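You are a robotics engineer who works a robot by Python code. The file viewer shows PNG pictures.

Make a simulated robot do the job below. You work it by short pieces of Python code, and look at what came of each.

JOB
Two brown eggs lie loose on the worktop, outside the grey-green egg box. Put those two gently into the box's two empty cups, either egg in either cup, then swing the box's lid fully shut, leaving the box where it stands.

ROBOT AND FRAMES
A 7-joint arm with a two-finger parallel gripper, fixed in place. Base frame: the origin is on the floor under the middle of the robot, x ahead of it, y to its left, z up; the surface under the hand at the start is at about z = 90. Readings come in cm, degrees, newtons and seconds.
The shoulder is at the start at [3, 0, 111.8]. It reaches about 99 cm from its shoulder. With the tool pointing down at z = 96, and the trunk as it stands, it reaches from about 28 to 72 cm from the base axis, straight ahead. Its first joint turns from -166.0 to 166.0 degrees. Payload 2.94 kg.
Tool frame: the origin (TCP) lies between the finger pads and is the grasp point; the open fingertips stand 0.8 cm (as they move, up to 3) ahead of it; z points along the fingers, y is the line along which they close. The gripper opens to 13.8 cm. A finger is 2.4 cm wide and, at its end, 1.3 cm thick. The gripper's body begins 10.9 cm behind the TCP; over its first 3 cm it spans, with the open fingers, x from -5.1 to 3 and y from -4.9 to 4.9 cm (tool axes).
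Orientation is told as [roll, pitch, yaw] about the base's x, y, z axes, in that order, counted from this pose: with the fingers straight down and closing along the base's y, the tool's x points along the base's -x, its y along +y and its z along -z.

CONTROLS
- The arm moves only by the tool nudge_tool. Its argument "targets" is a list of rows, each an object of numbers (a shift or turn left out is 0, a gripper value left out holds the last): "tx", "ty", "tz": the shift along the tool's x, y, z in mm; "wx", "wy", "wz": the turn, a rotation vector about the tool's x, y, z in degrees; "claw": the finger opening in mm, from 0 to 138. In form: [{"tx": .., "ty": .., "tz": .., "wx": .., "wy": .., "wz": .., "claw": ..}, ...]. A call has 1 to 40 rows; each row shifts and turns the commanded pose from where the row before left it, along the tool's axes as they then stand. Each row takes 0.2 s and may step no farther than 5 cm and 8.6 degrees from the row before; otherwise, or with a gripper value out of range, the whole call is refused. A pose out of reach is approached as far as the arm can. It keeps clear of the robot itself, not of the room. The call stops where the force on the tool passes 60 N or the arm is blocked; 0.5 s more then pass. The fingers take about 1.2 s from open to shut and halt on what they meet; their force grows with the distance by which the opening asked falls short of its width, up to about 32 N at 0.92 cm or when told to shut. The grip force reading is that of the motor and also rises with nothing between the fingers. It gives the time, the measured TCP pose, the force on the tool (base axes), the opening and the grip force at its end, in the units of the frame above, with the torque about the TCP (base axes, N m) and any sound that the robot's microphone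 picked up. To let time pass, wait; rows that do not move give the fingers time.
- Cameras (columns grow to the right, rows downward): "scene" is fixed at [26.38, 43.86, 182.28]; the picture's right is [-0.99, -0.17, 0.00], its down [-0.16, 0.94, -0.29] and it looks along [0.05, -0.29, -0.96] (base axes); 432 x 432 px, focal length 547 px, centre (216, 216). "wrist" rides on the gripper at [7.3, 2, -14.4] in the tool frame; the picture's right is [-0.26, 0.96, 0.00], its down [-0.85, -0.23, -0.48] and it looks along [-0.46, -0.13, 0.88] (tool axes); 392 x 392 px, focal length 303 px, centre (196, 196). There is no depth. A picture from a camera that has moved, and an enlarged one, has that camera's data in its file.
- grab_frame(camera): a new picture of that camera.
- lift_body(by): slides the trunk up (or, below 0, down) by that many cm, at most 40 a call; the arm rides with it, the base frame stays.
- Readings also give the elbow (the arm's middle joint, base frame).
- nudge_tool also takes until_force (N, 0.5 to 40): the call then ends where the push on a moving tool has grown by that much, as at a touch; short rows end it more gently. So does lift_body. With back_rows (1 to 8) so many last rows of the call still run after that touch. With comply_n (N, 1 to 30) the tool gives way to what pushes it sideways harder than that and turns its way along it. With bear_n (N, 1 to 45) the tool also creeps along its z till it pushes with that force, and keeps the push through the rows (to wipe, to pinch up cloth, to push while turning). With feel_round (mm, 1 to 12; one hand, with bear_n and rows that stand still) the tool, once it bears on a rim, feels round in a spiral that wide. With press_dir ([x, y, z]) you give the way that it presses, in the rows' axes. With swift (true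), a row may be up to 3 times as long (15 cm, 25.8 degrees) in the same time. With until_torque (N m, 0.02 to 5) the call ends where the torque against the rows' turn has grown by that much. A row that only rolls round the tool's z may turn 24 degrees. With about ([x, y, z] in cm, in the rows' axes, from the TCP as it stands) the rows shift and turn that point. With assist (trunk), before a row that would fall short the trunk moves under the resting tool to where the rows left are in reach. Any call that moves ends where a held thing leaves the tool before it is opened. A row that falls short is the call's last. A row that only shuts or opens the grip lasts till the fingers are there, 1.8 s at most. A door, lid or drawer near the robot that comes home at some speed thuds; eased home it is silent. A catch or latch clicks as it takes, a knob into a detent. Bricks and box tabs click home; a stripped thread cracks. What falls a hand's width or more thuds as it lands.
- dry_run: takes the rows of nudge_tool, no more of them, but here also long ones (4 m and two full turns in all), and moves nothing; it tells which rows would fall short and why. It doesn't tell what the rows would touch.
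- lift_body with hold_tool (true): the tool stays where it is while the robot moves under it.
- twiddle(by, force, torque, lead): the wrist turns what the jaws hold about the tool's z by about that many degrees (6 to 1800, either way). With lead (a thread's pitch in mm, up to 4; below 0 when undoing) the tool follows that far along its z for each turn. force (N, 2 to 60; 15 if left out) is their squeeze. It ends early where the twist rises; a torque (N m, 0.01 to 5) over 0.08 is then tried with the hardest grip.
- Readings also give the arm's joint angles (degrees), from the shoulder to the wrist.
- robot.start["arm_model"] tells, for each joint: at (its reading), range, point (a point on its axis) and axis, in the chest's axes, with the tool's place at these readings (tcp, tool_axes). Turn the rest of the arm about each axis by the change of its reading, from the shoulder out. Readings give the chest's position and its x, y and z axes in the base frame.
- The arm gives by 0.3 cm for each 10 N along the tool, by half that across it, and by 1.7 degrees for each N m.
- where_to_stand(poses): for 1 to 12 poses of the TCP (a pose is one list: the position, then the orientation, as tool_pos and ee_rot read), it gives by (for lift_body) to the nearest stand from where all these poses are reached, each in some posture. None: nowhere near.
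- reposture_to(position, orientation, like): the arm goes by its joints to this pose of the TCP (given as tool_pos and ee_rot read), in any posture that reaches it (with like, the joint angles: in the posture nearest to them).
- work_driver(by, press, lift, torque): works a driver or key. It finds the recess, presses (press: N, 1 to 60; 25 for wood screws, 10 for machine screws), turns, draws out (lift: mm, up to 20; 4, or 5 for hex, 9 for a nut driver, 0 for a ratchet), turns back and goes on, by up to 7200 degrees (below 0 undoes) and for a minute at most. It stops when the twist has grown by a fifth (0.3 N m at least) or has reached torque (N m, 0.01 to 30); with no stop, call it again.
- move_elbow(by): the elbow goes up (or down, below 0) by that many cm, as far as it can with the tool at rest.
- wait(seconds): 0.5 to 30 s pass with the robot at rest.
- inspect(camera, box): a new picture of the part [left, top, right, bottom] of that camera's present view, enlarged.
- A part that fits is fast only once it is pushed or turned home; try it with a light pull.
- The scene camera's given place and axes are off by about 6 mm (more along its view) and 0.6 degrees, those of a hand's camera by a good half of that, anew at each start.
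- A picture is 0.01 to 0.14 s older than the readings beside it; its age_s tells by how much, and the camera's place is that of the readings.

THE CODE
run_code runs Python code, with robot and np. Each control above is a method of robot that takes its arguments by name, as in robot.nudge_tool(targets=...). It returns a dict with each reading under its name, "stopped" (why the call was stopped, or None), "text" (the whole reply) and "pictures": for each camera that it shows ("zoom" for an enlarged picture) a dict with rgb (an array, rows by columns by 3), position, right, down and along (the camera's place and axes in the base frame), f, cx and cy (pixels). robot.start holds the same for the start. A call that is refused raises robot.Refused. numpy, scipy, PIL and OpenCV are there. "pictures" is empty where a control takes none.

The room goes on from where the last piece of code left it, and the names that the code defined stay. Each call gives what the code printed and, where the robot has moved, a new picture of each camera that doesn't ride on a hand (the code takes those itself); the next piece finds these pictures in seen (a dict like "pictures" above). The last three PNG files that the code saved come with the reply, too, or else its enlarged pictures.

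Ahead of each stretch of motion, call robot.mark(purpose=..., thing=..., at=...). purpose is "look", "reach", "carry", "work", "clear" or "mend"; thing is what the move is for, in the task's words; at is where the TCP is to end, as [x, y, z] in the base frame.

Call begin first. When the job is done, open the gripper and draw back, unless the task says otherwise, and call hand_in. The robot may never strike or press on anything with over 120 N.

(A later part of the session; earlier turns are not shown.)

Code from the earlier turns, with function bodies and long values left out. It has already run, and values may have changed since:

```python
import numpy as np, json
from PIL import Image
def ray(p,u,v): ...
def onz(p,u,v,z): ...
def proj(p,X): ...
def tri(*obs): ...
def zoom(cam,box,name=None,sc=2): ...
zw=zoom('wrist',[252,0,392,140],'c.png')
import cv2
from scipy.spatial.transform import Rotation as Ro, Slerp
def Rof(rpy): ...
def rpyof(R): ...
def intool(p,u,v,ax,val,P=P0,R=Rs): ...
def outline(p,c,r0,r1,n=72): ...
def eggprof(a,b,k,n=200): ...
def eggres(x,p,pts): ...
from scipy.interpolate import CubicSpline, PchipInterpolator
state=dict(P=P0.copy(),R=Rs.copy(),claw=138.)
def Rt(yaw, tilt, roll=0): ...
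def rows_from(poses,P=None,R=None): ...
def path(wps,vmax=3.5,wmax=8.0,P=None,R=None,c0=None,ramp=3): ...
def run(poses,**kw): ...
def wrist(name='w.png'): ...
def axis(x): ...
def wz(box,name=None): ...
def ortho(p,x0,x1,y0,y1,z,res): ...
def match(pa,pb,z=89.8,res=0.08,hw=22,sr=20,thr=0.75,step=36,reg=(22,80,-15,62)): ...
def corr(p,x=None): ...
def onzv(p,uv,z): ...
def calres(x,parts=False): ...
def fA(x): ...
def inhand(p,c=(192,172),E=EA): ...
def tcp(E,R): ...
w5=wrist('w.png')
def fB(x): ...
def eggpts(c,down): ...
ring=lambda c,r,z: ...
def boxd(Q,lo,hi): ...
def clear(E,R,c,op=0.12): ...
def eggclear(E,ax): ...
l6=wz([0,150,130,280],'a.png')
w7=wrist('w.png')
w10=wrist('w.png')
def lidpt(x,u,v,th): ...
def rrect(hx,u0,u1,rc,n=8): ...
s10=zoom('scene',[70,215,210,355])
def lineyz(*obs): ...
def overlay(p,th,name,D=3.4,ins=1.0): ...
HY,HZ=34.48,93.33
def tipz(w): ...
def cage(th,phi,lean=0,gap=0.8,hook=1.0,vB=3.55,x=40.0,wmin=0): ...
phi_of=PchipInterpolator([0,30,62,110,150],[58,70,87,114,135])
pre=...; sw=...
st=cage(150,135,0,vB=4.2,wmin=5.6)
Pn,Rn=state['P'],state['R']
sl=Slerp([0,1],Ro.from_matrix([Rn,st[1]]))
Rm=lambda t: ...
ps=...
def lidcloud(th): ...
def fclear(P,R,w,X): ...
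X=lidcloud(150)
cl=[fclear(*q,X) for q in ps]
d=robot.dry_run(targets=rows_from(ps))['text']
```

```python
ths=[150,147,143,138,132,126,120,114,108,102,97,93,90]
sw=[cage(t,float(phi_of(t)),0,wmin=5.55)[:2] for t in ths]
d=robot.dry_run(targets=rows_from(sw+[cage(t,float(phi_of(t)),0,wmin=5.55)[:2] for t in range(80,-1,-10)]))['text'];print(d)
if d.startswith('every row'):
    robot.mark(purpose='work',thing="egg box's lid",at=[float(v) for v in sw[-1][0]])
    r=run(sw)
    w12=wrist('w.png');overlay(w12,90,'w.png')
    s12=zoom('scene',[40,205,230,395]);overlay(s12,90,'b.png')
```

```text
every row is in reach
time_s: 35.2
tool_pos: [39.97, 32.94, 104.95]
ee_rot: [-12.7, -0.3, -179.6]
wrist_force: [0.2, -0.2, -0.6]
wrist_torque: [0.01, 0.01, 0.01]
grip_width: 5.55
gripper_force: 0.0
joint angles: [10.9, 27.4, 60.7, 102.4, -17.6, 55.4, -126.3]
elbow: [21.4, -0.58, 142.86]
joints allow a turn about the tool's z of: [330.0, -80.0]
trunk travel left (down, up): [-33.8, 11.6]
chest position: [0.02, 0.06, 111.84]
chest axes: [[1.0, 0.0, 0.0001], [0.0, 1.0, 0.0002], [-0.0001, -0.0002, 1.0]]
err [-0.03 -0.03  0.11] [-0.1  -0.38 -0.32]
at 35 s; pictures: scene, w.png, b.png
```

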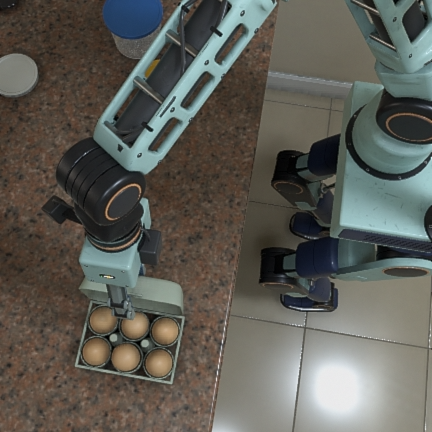

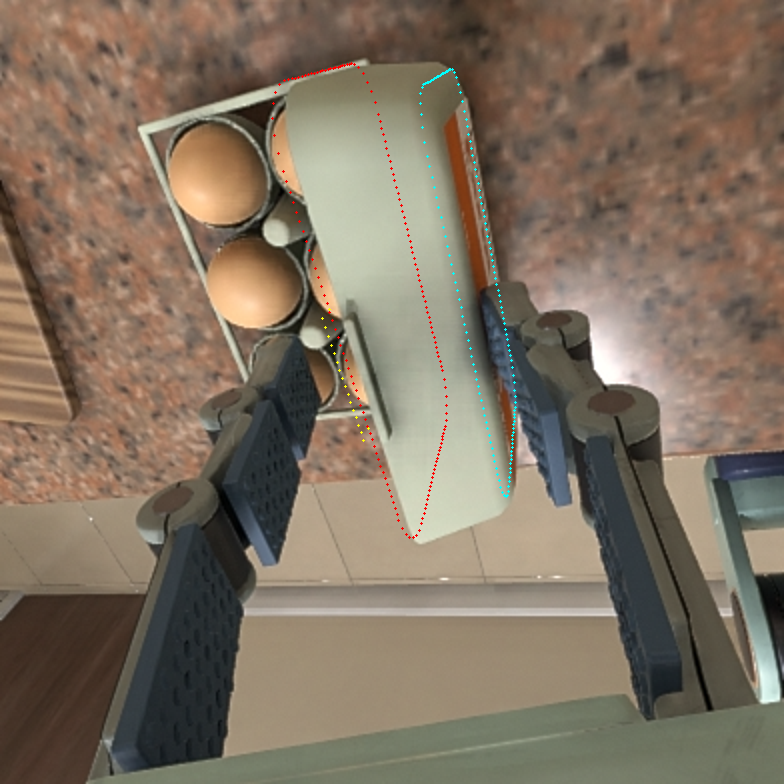

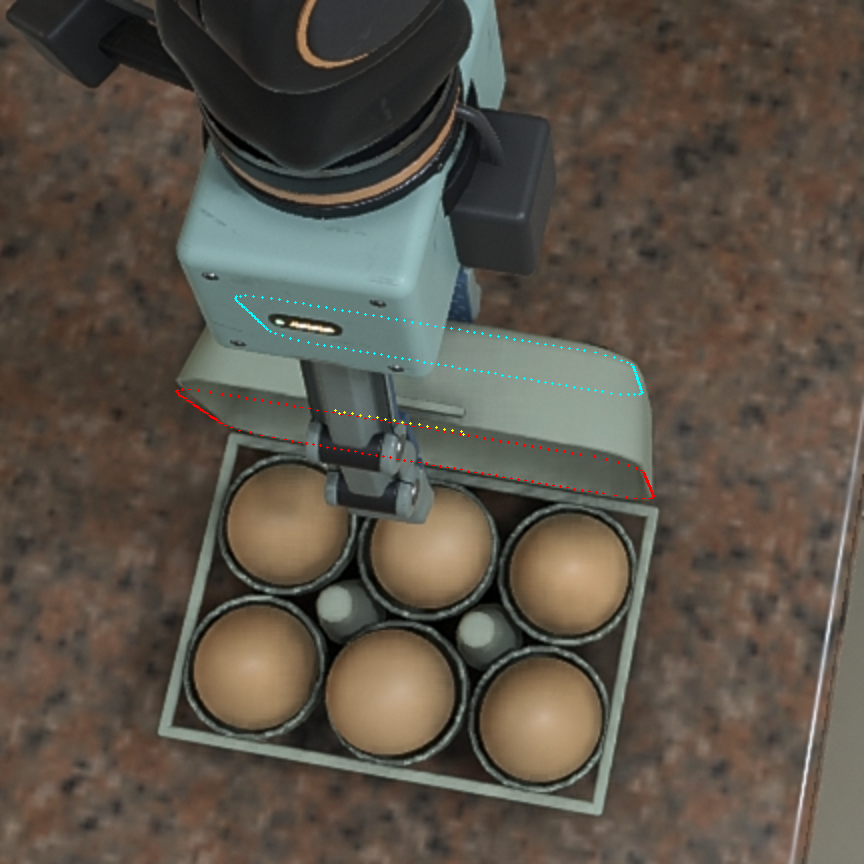

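```python
def cg(t):
    ph=float(phi_of(t));return cage(t,ph,0,gap=0.45,hook=1.0+0.8*np.tan(np.radians(ph-t)),wmin=5.55)
ths=[87,83,78,72,66,60,54,48,43,38,34,31,29]
sw=[cg(t) for t in ths];print([round(q[2]) for q in sw])
robot.mark(purpose='work',thing="egg box's lid",at=[float(v) for v in sw[-1][0]])
r=run(sw)
w13=wrist('w.png');overlay(w13,29,'w.png')
s13=zoom('scene',[40,225,230,415]);overlay(s13,29,'b.png')
```

```text
[56, 56, 56, 56, 56, 56, 56, 56, 56, 59, 61, 63, 64]
time_s: 38.2
tool_pos: [39.85, 41.94, 100.9]
ee_rot: [20.4, 0.0, -179.6]
wrist_force: [0.1, 0.0, -0.2]
wrist_torque: [0.03, 0.01, 0.02]
grip_width: 6.42
gripper_force: 0.3
joint angles: [-35.0, 52.8, 40.8, 60.4, -39.1, 96.2, -109.3]
elbow: [26.35, 18.87, 131.28]
joints allow a turn about the tool's z of: [310.0, -70.0]
trunk travel left (down, up): [-33.8, 11.6]
chest position: [0.03, 0.1, 111.84]
chest axes: [[1.0, 0.0, 0.0], [0.0, 1.0, -0.0003], [0.0, 0.0003, 1.0]]
err [-0.15  0.03 -0.01] [ 0.05  0.14 -0.37]
at 38 s; pictures: scene, w.png, b.png
```

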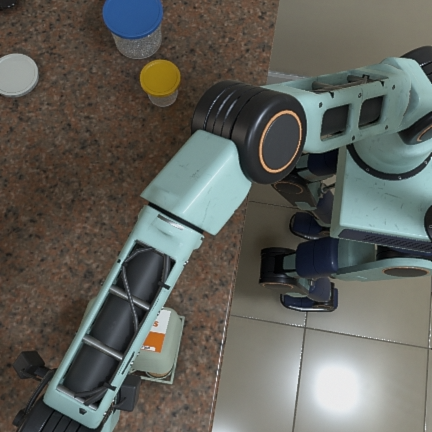

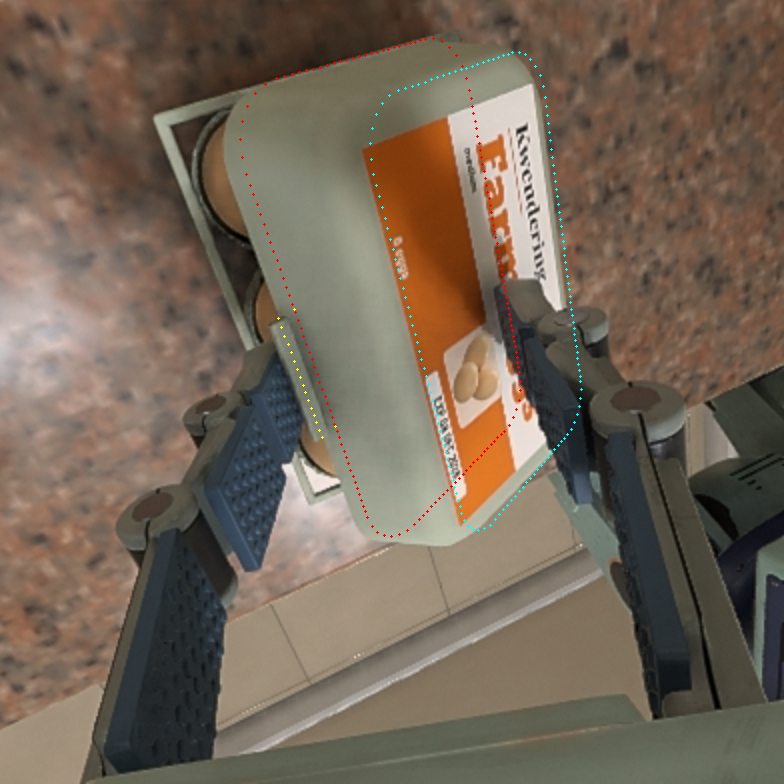

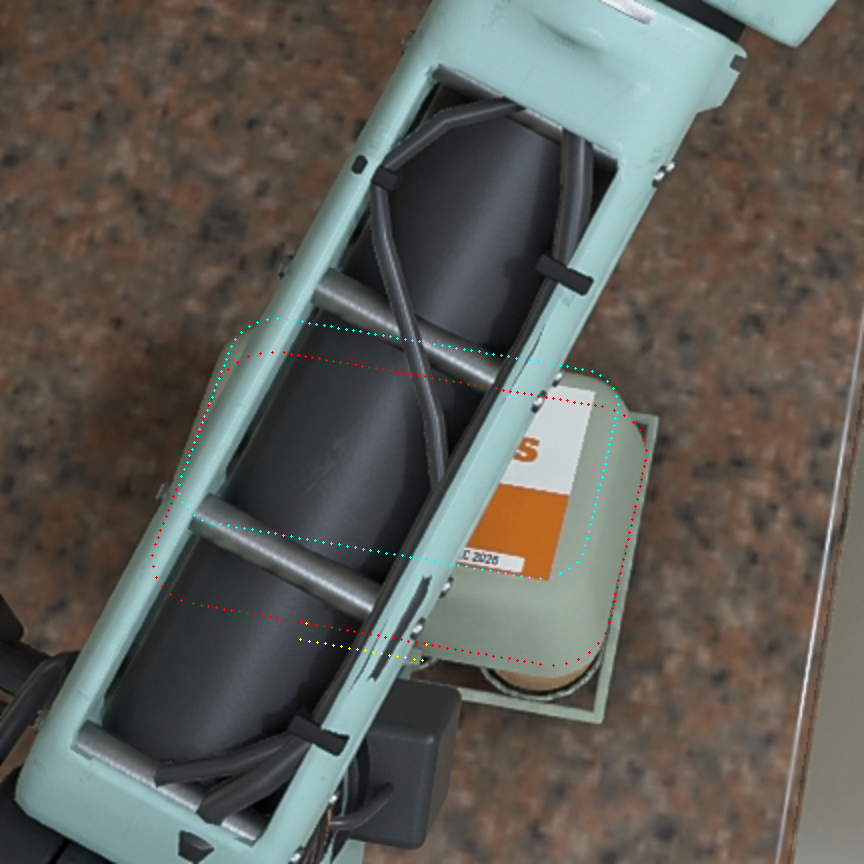

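```python
c13=corr(w13);cs13=corr(s13)
L1=tri((c13,459/2,526/2),(cs13,549/2,580/2));print(L1)
def onx(p,u,v,x):
    o,d=ray(p,u,v);return o+d*(x-o[0])/d[0]
xl=L1[0][0]
print('label back corner scene',onx(cs13,595/2,392/2,xl))
print('label wrist far',onx(c13,362/2,150/2,80-xl),onx(c13,532/2,84/2,80-xl))
print('tab',onx(c13,272/2,321/2,42),onx(c13,316/2,441/2,38))
Pm,Rm_=state['Pm'],state['Rm']
print('front tip',Pm+Rm_@[0,-3.25,3.0],'front pad top',Pm+Rm_@[0,-3.25,-0.3],'back tip',Pm+Rm_@[0,3.25,3.0])
a13=wz([90,130,190,230],'a.png');b13=wz([210,110,310,210],'b.png')
```

```text
(array([ 34.24,  41.09, 100.62]), [0.08, 0.08])
label back corner scene [34.24 34.58 97.41]
label wrist far [ 45.76  41.27 101.16] [45.76 35.08 98.26]
tab [42.   44.29 98.63] [38.   44.32 98.72]
front tip [39.84 43.94 96.96] front pad top [ 39.83  45.09 100.05] back tip [39.88 37.85 99.22]
at 38 s; pictures: a.png, b.png
```

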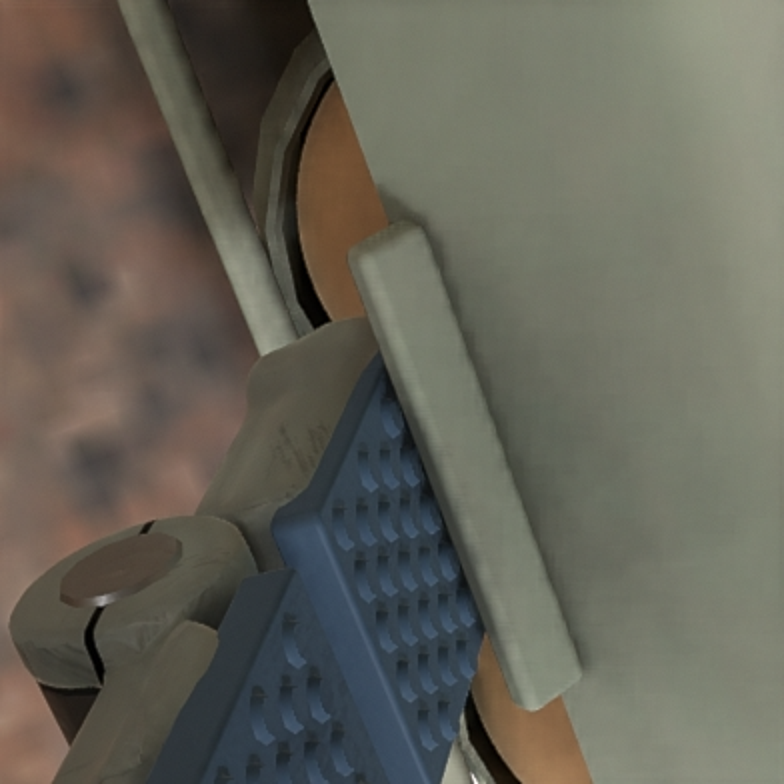

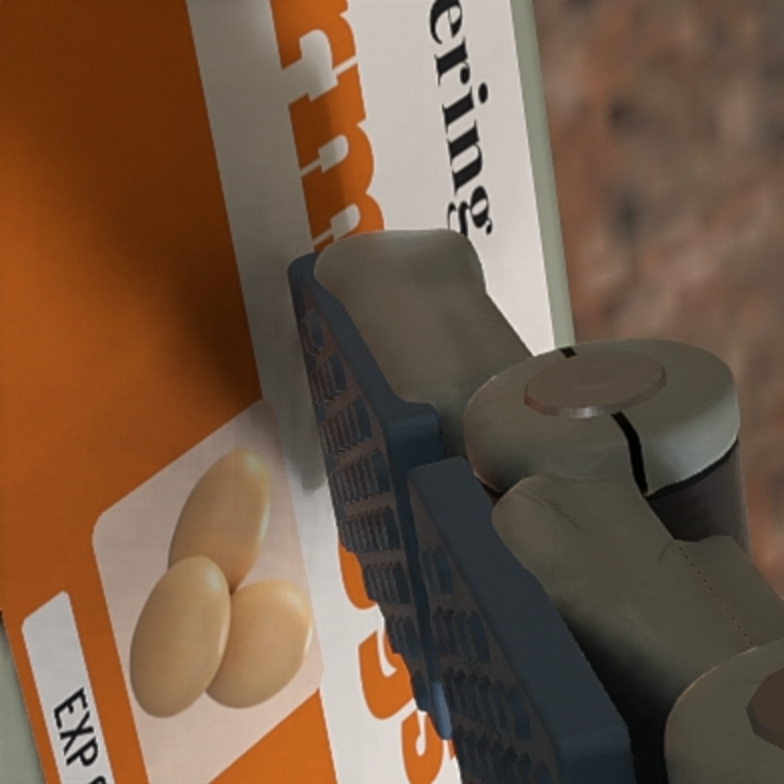

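```python
ths=[24.5,21.5,18,14.5,11,8,5.3,3]
sw=[]
for t in ths:
    f=(26.3-t)/23.3
    sw.append(cage(t,69.5-10.5*f,0,gap=0.12,hook=1.37-0.55*f,vB=3.8+0.35*f))
Pe,Re,ce=sw[-1]
sw+=[(Pe+[0,dy,dz],Re,ce) for dy,dz in((0.28,-0.25),(0.6,-0.38),(1.1,-0.3),(1.9,0.0),(2.8,0.25),(3.3,0.3))]
print([round(q[2]) for q in sw],[ (q[0]+q[1]@[0,-q[2]/20,tipz(q[2]/10)])[1:] for q in sw])
d=robot.dry_run(targets=rows_from(sw))['text'];print(d)
if d.startswith('every row'):
    robot.mark(purpose='work',thing="egg box's lid",at=[float(v) for v in sw[-1][0]])
    r=run(sw)
    w14=wrist('w.png')
    s14=zoom('scene',[40,225,230,415]);overlay(s14,0,'b.png')
    a14=wz([80,40,280,240],'a.png')
```

```text
[66, 68, 71, 74, 77, 80, 83, 86, 86, 86, 86, 86, 86, 86] [array([44.08, 96.7 ]), array([44.3 , 96.25]), array([44.54, 95.7 ]), array([44.74, 95.15]), array([44.9 , 94.58]), array([45.01, 94.08]), array([45.09, 93.63]), array([45.14, 93.24]), array([45.42, 92.99]), array([45.74, 92.86]), array([46.24, 92.94]), array([47.04, 93.24]), array([47.94, 93.49]), array([48.44, 93.54])]
every row is in reach
time_s: 41.5
tool_pos: [39.85, 46.13, 98.11]
ee_rot: [30.9, -0.1, -179.6]
wrist_force: [-0.9, 0.1, 0.7]
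wrist_torque: [-0.02, -0.02, 0.03]
grip_width: 8.56
gripper_force: 0.2
joint angles: [-54.0, 72.5, 24.8, 21.7, -38.6, 114.9, -120.6]
elbow: [22.68, 29.51, 119.41]
joints allow a turn about the tool's z of: [300.0, -50.0]
trunk travel left (down, up): [-33.8, 11.6]
chest position: [0.03, 0.1, 111.82]
chest axes: [[1.0, 0.0, 0.0], [0.0, 1.0, -0.0002], [0.0, 0.0002, 1.0]]
heard: click
err [-0.15 -0.02  0.06] [ 0.1   0.12 -0.39]
at 42 s; pictures: scene, w.png, b.png, a.png
```

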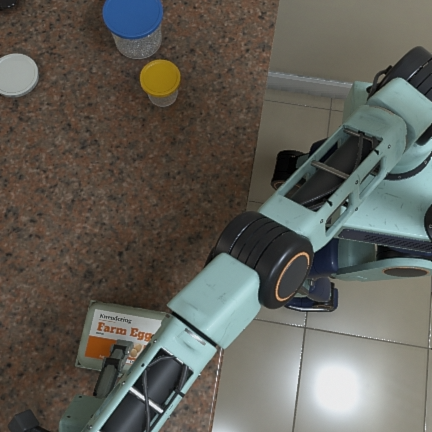

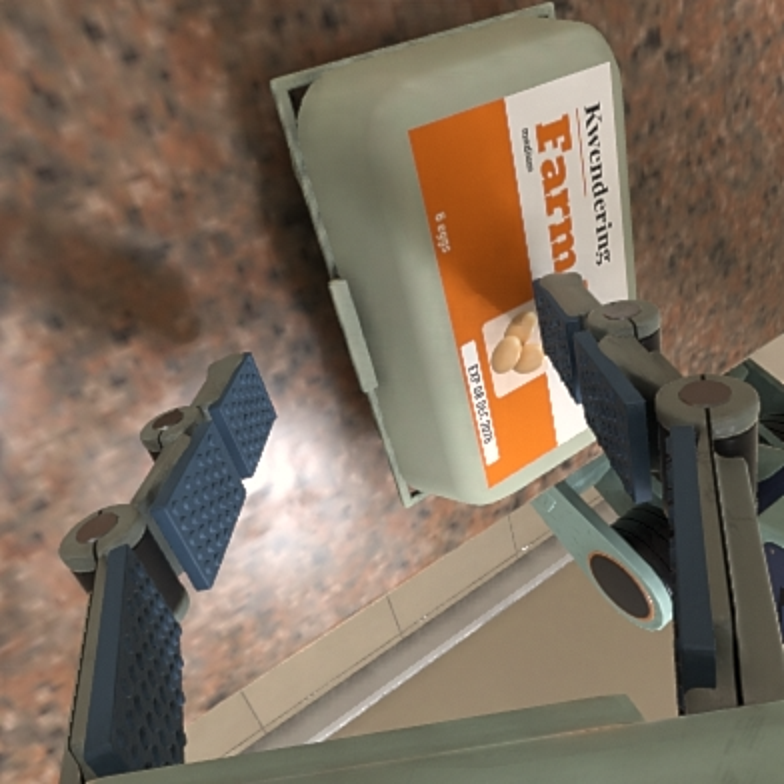

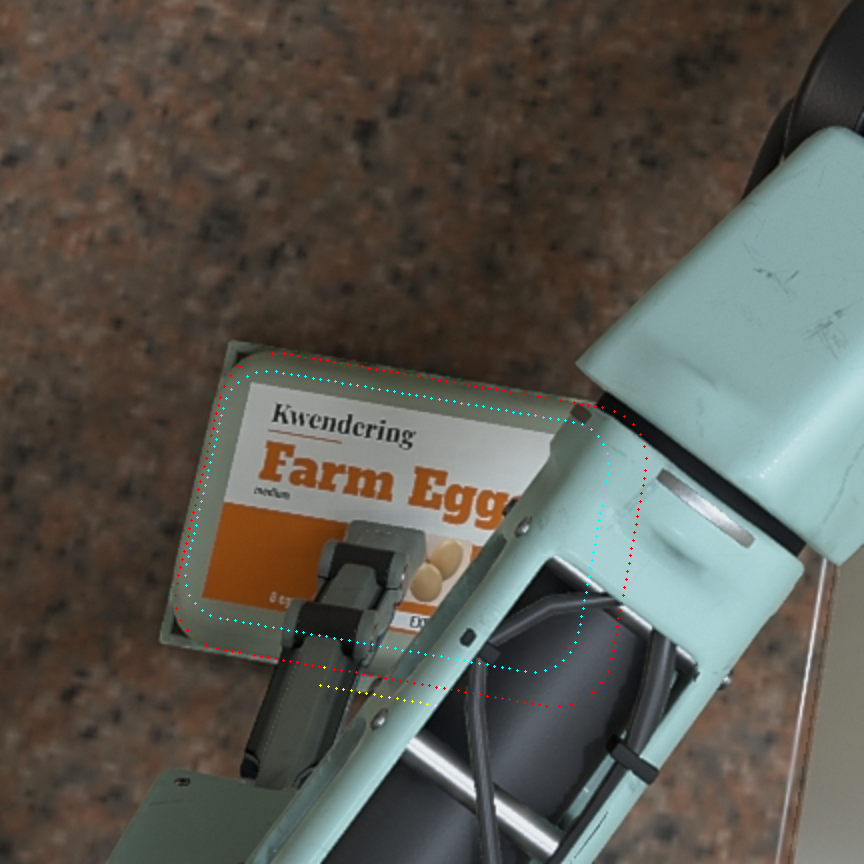

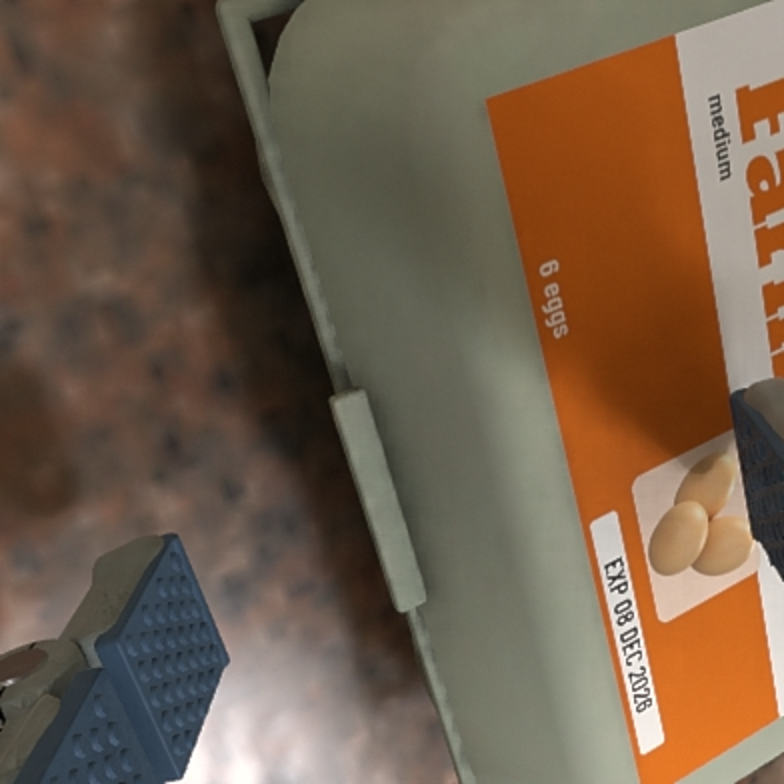

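```python
c14=corr(w14);cs14=corr(s14)
A=tri((c14,409/2,130/2),(cs14,202/2,596/2));B=tri((c14,609/2,63/2),(cs14,251/2,383/2))
print(A,B,np.degrees(np.arctan2(A[0][2]-B[0][2],A[0][1]-B[0][1])))
A=tri((c14,270/2,80/2),(cs14,159/2,643/2));B=tri((c14,553/2,2/2),(cs14,230/2,341/2));print(A,B)
a15=wz([125,0,285,110],'a.png');b15=wz([165,180,245,260],'b.png')
```

```text
(array([45.84, 43.3 , 96.87]), [0.04, 0.04]) (array([45.82, 36.17, 96.94]), [0.04, 0.04]) -0.5467352327711562
(array([47.85, 45.04, 92.97]), [0.02, 0.02]) (array([47.8 , 34.49, 93.21]), [0.01, 0.01])
at 42 s; pictures: a.png, b.png
```

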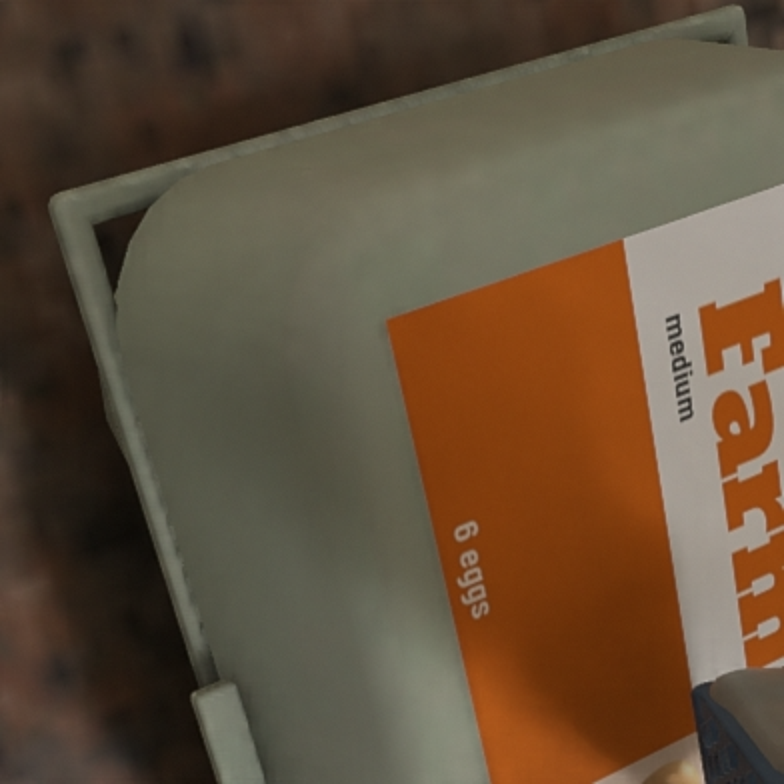

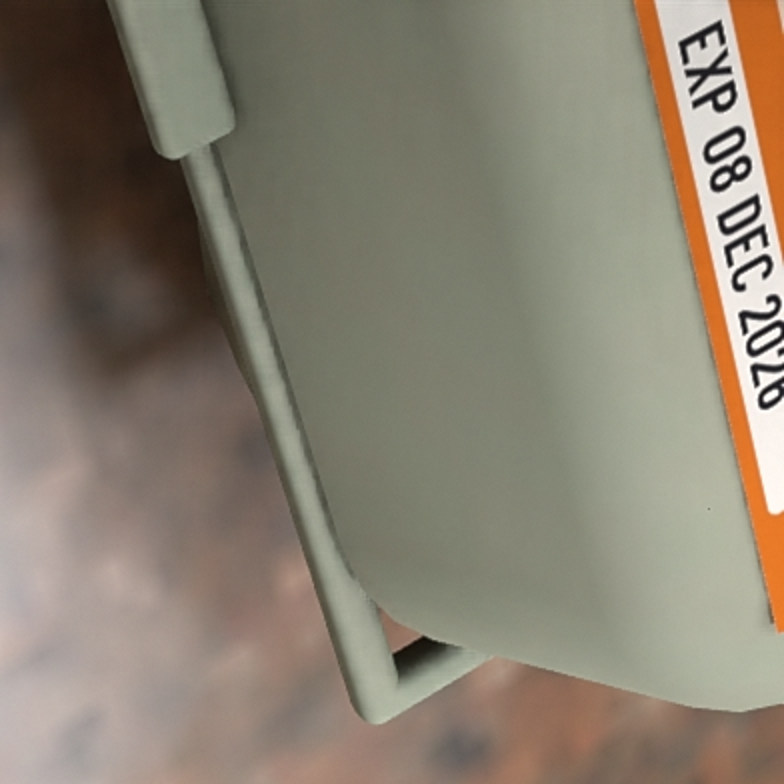

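```python
Pn,Rn=state['P'],state['R'];Rf=Rt(180,0,0);Pf=np.array([40,38,114.])
sl=Slerp([0,1],Ro.from_matrix([Rn,Rf]))
ps=path([(Pn+[0,-0.4,5],sl(0.35).as_matrix(),100),(Pf,Rf,138)],vmax=2.8)
ps=[(a,b,min(c,138.)) for a,b,c in ps]
d=robot.dry_run(targets=rows_from(ps))['text'];print(d)
if d.startswith('every row'):
    robot.mark(purpose='clear',thing='shut egg box',at=[float(v) for v in Pf])
    r=run(ps)
    w15=wrist('w.png')
    s15=zoom('scene',[40,225,230,415],'b.png')
```

```text
every row is in reach
time_s: 44.1
tool_pos: [39.92, 37.91, 113.96]
ee_rot: [-0.1, -0.1, -179.6]
wrist_force: [-0.3, -0.7, -0.2]
wrist_torque: [0.01, 0.01, 0.0]
grip_width: 13.61
gripper_force: 0.0
joint angles: [-20.1, 28.1, 39.0, 74.9, -17.3, 82.8, -122.5]
elbow: [20.47, 8.82, 142.21]
joints allow a turn about the tool's z of: [310.0, -70.0]
trunk travel left (down, up): [-33.8, 11.6]
chest position: [0.04, 0.09, 111.81]
chest axes: [[1.0, 0.0, -0.0001], [0.0, 1.0, -0.0001], [0.0001, 0.0001, 1.0]]
err [-0.08 -0.09 -0.04] [ 0.1 -0.1 -0.4]
at 44 s; pictures: scene, w.png, b.png
```

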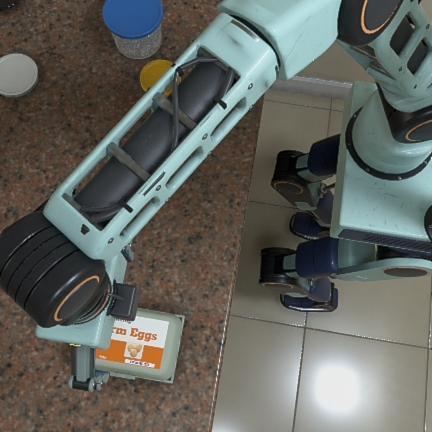

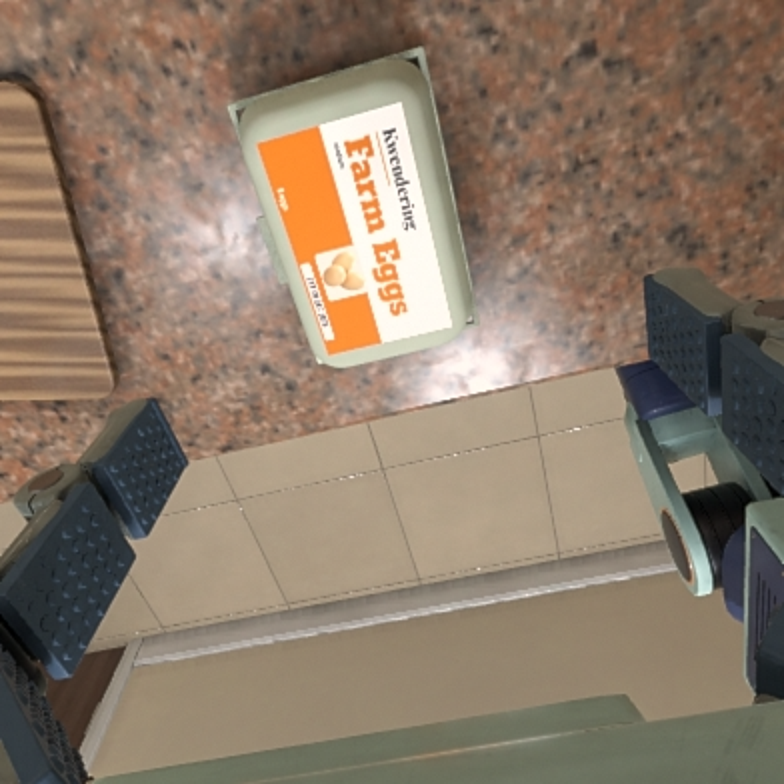

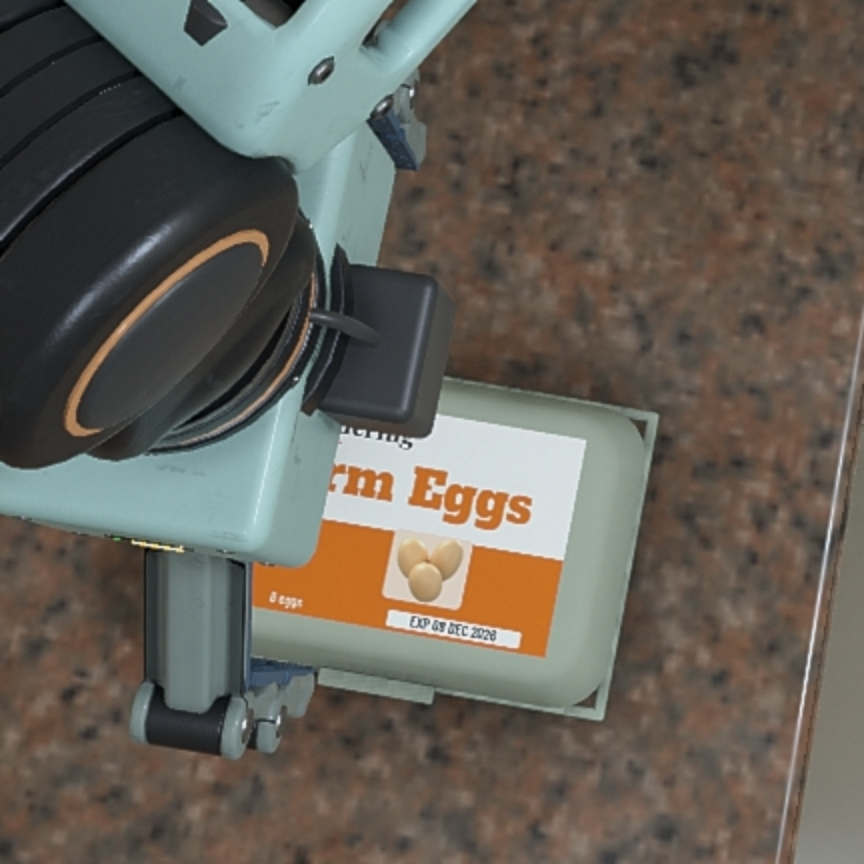

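Request:
hand_in()

```text
Handed in.
```

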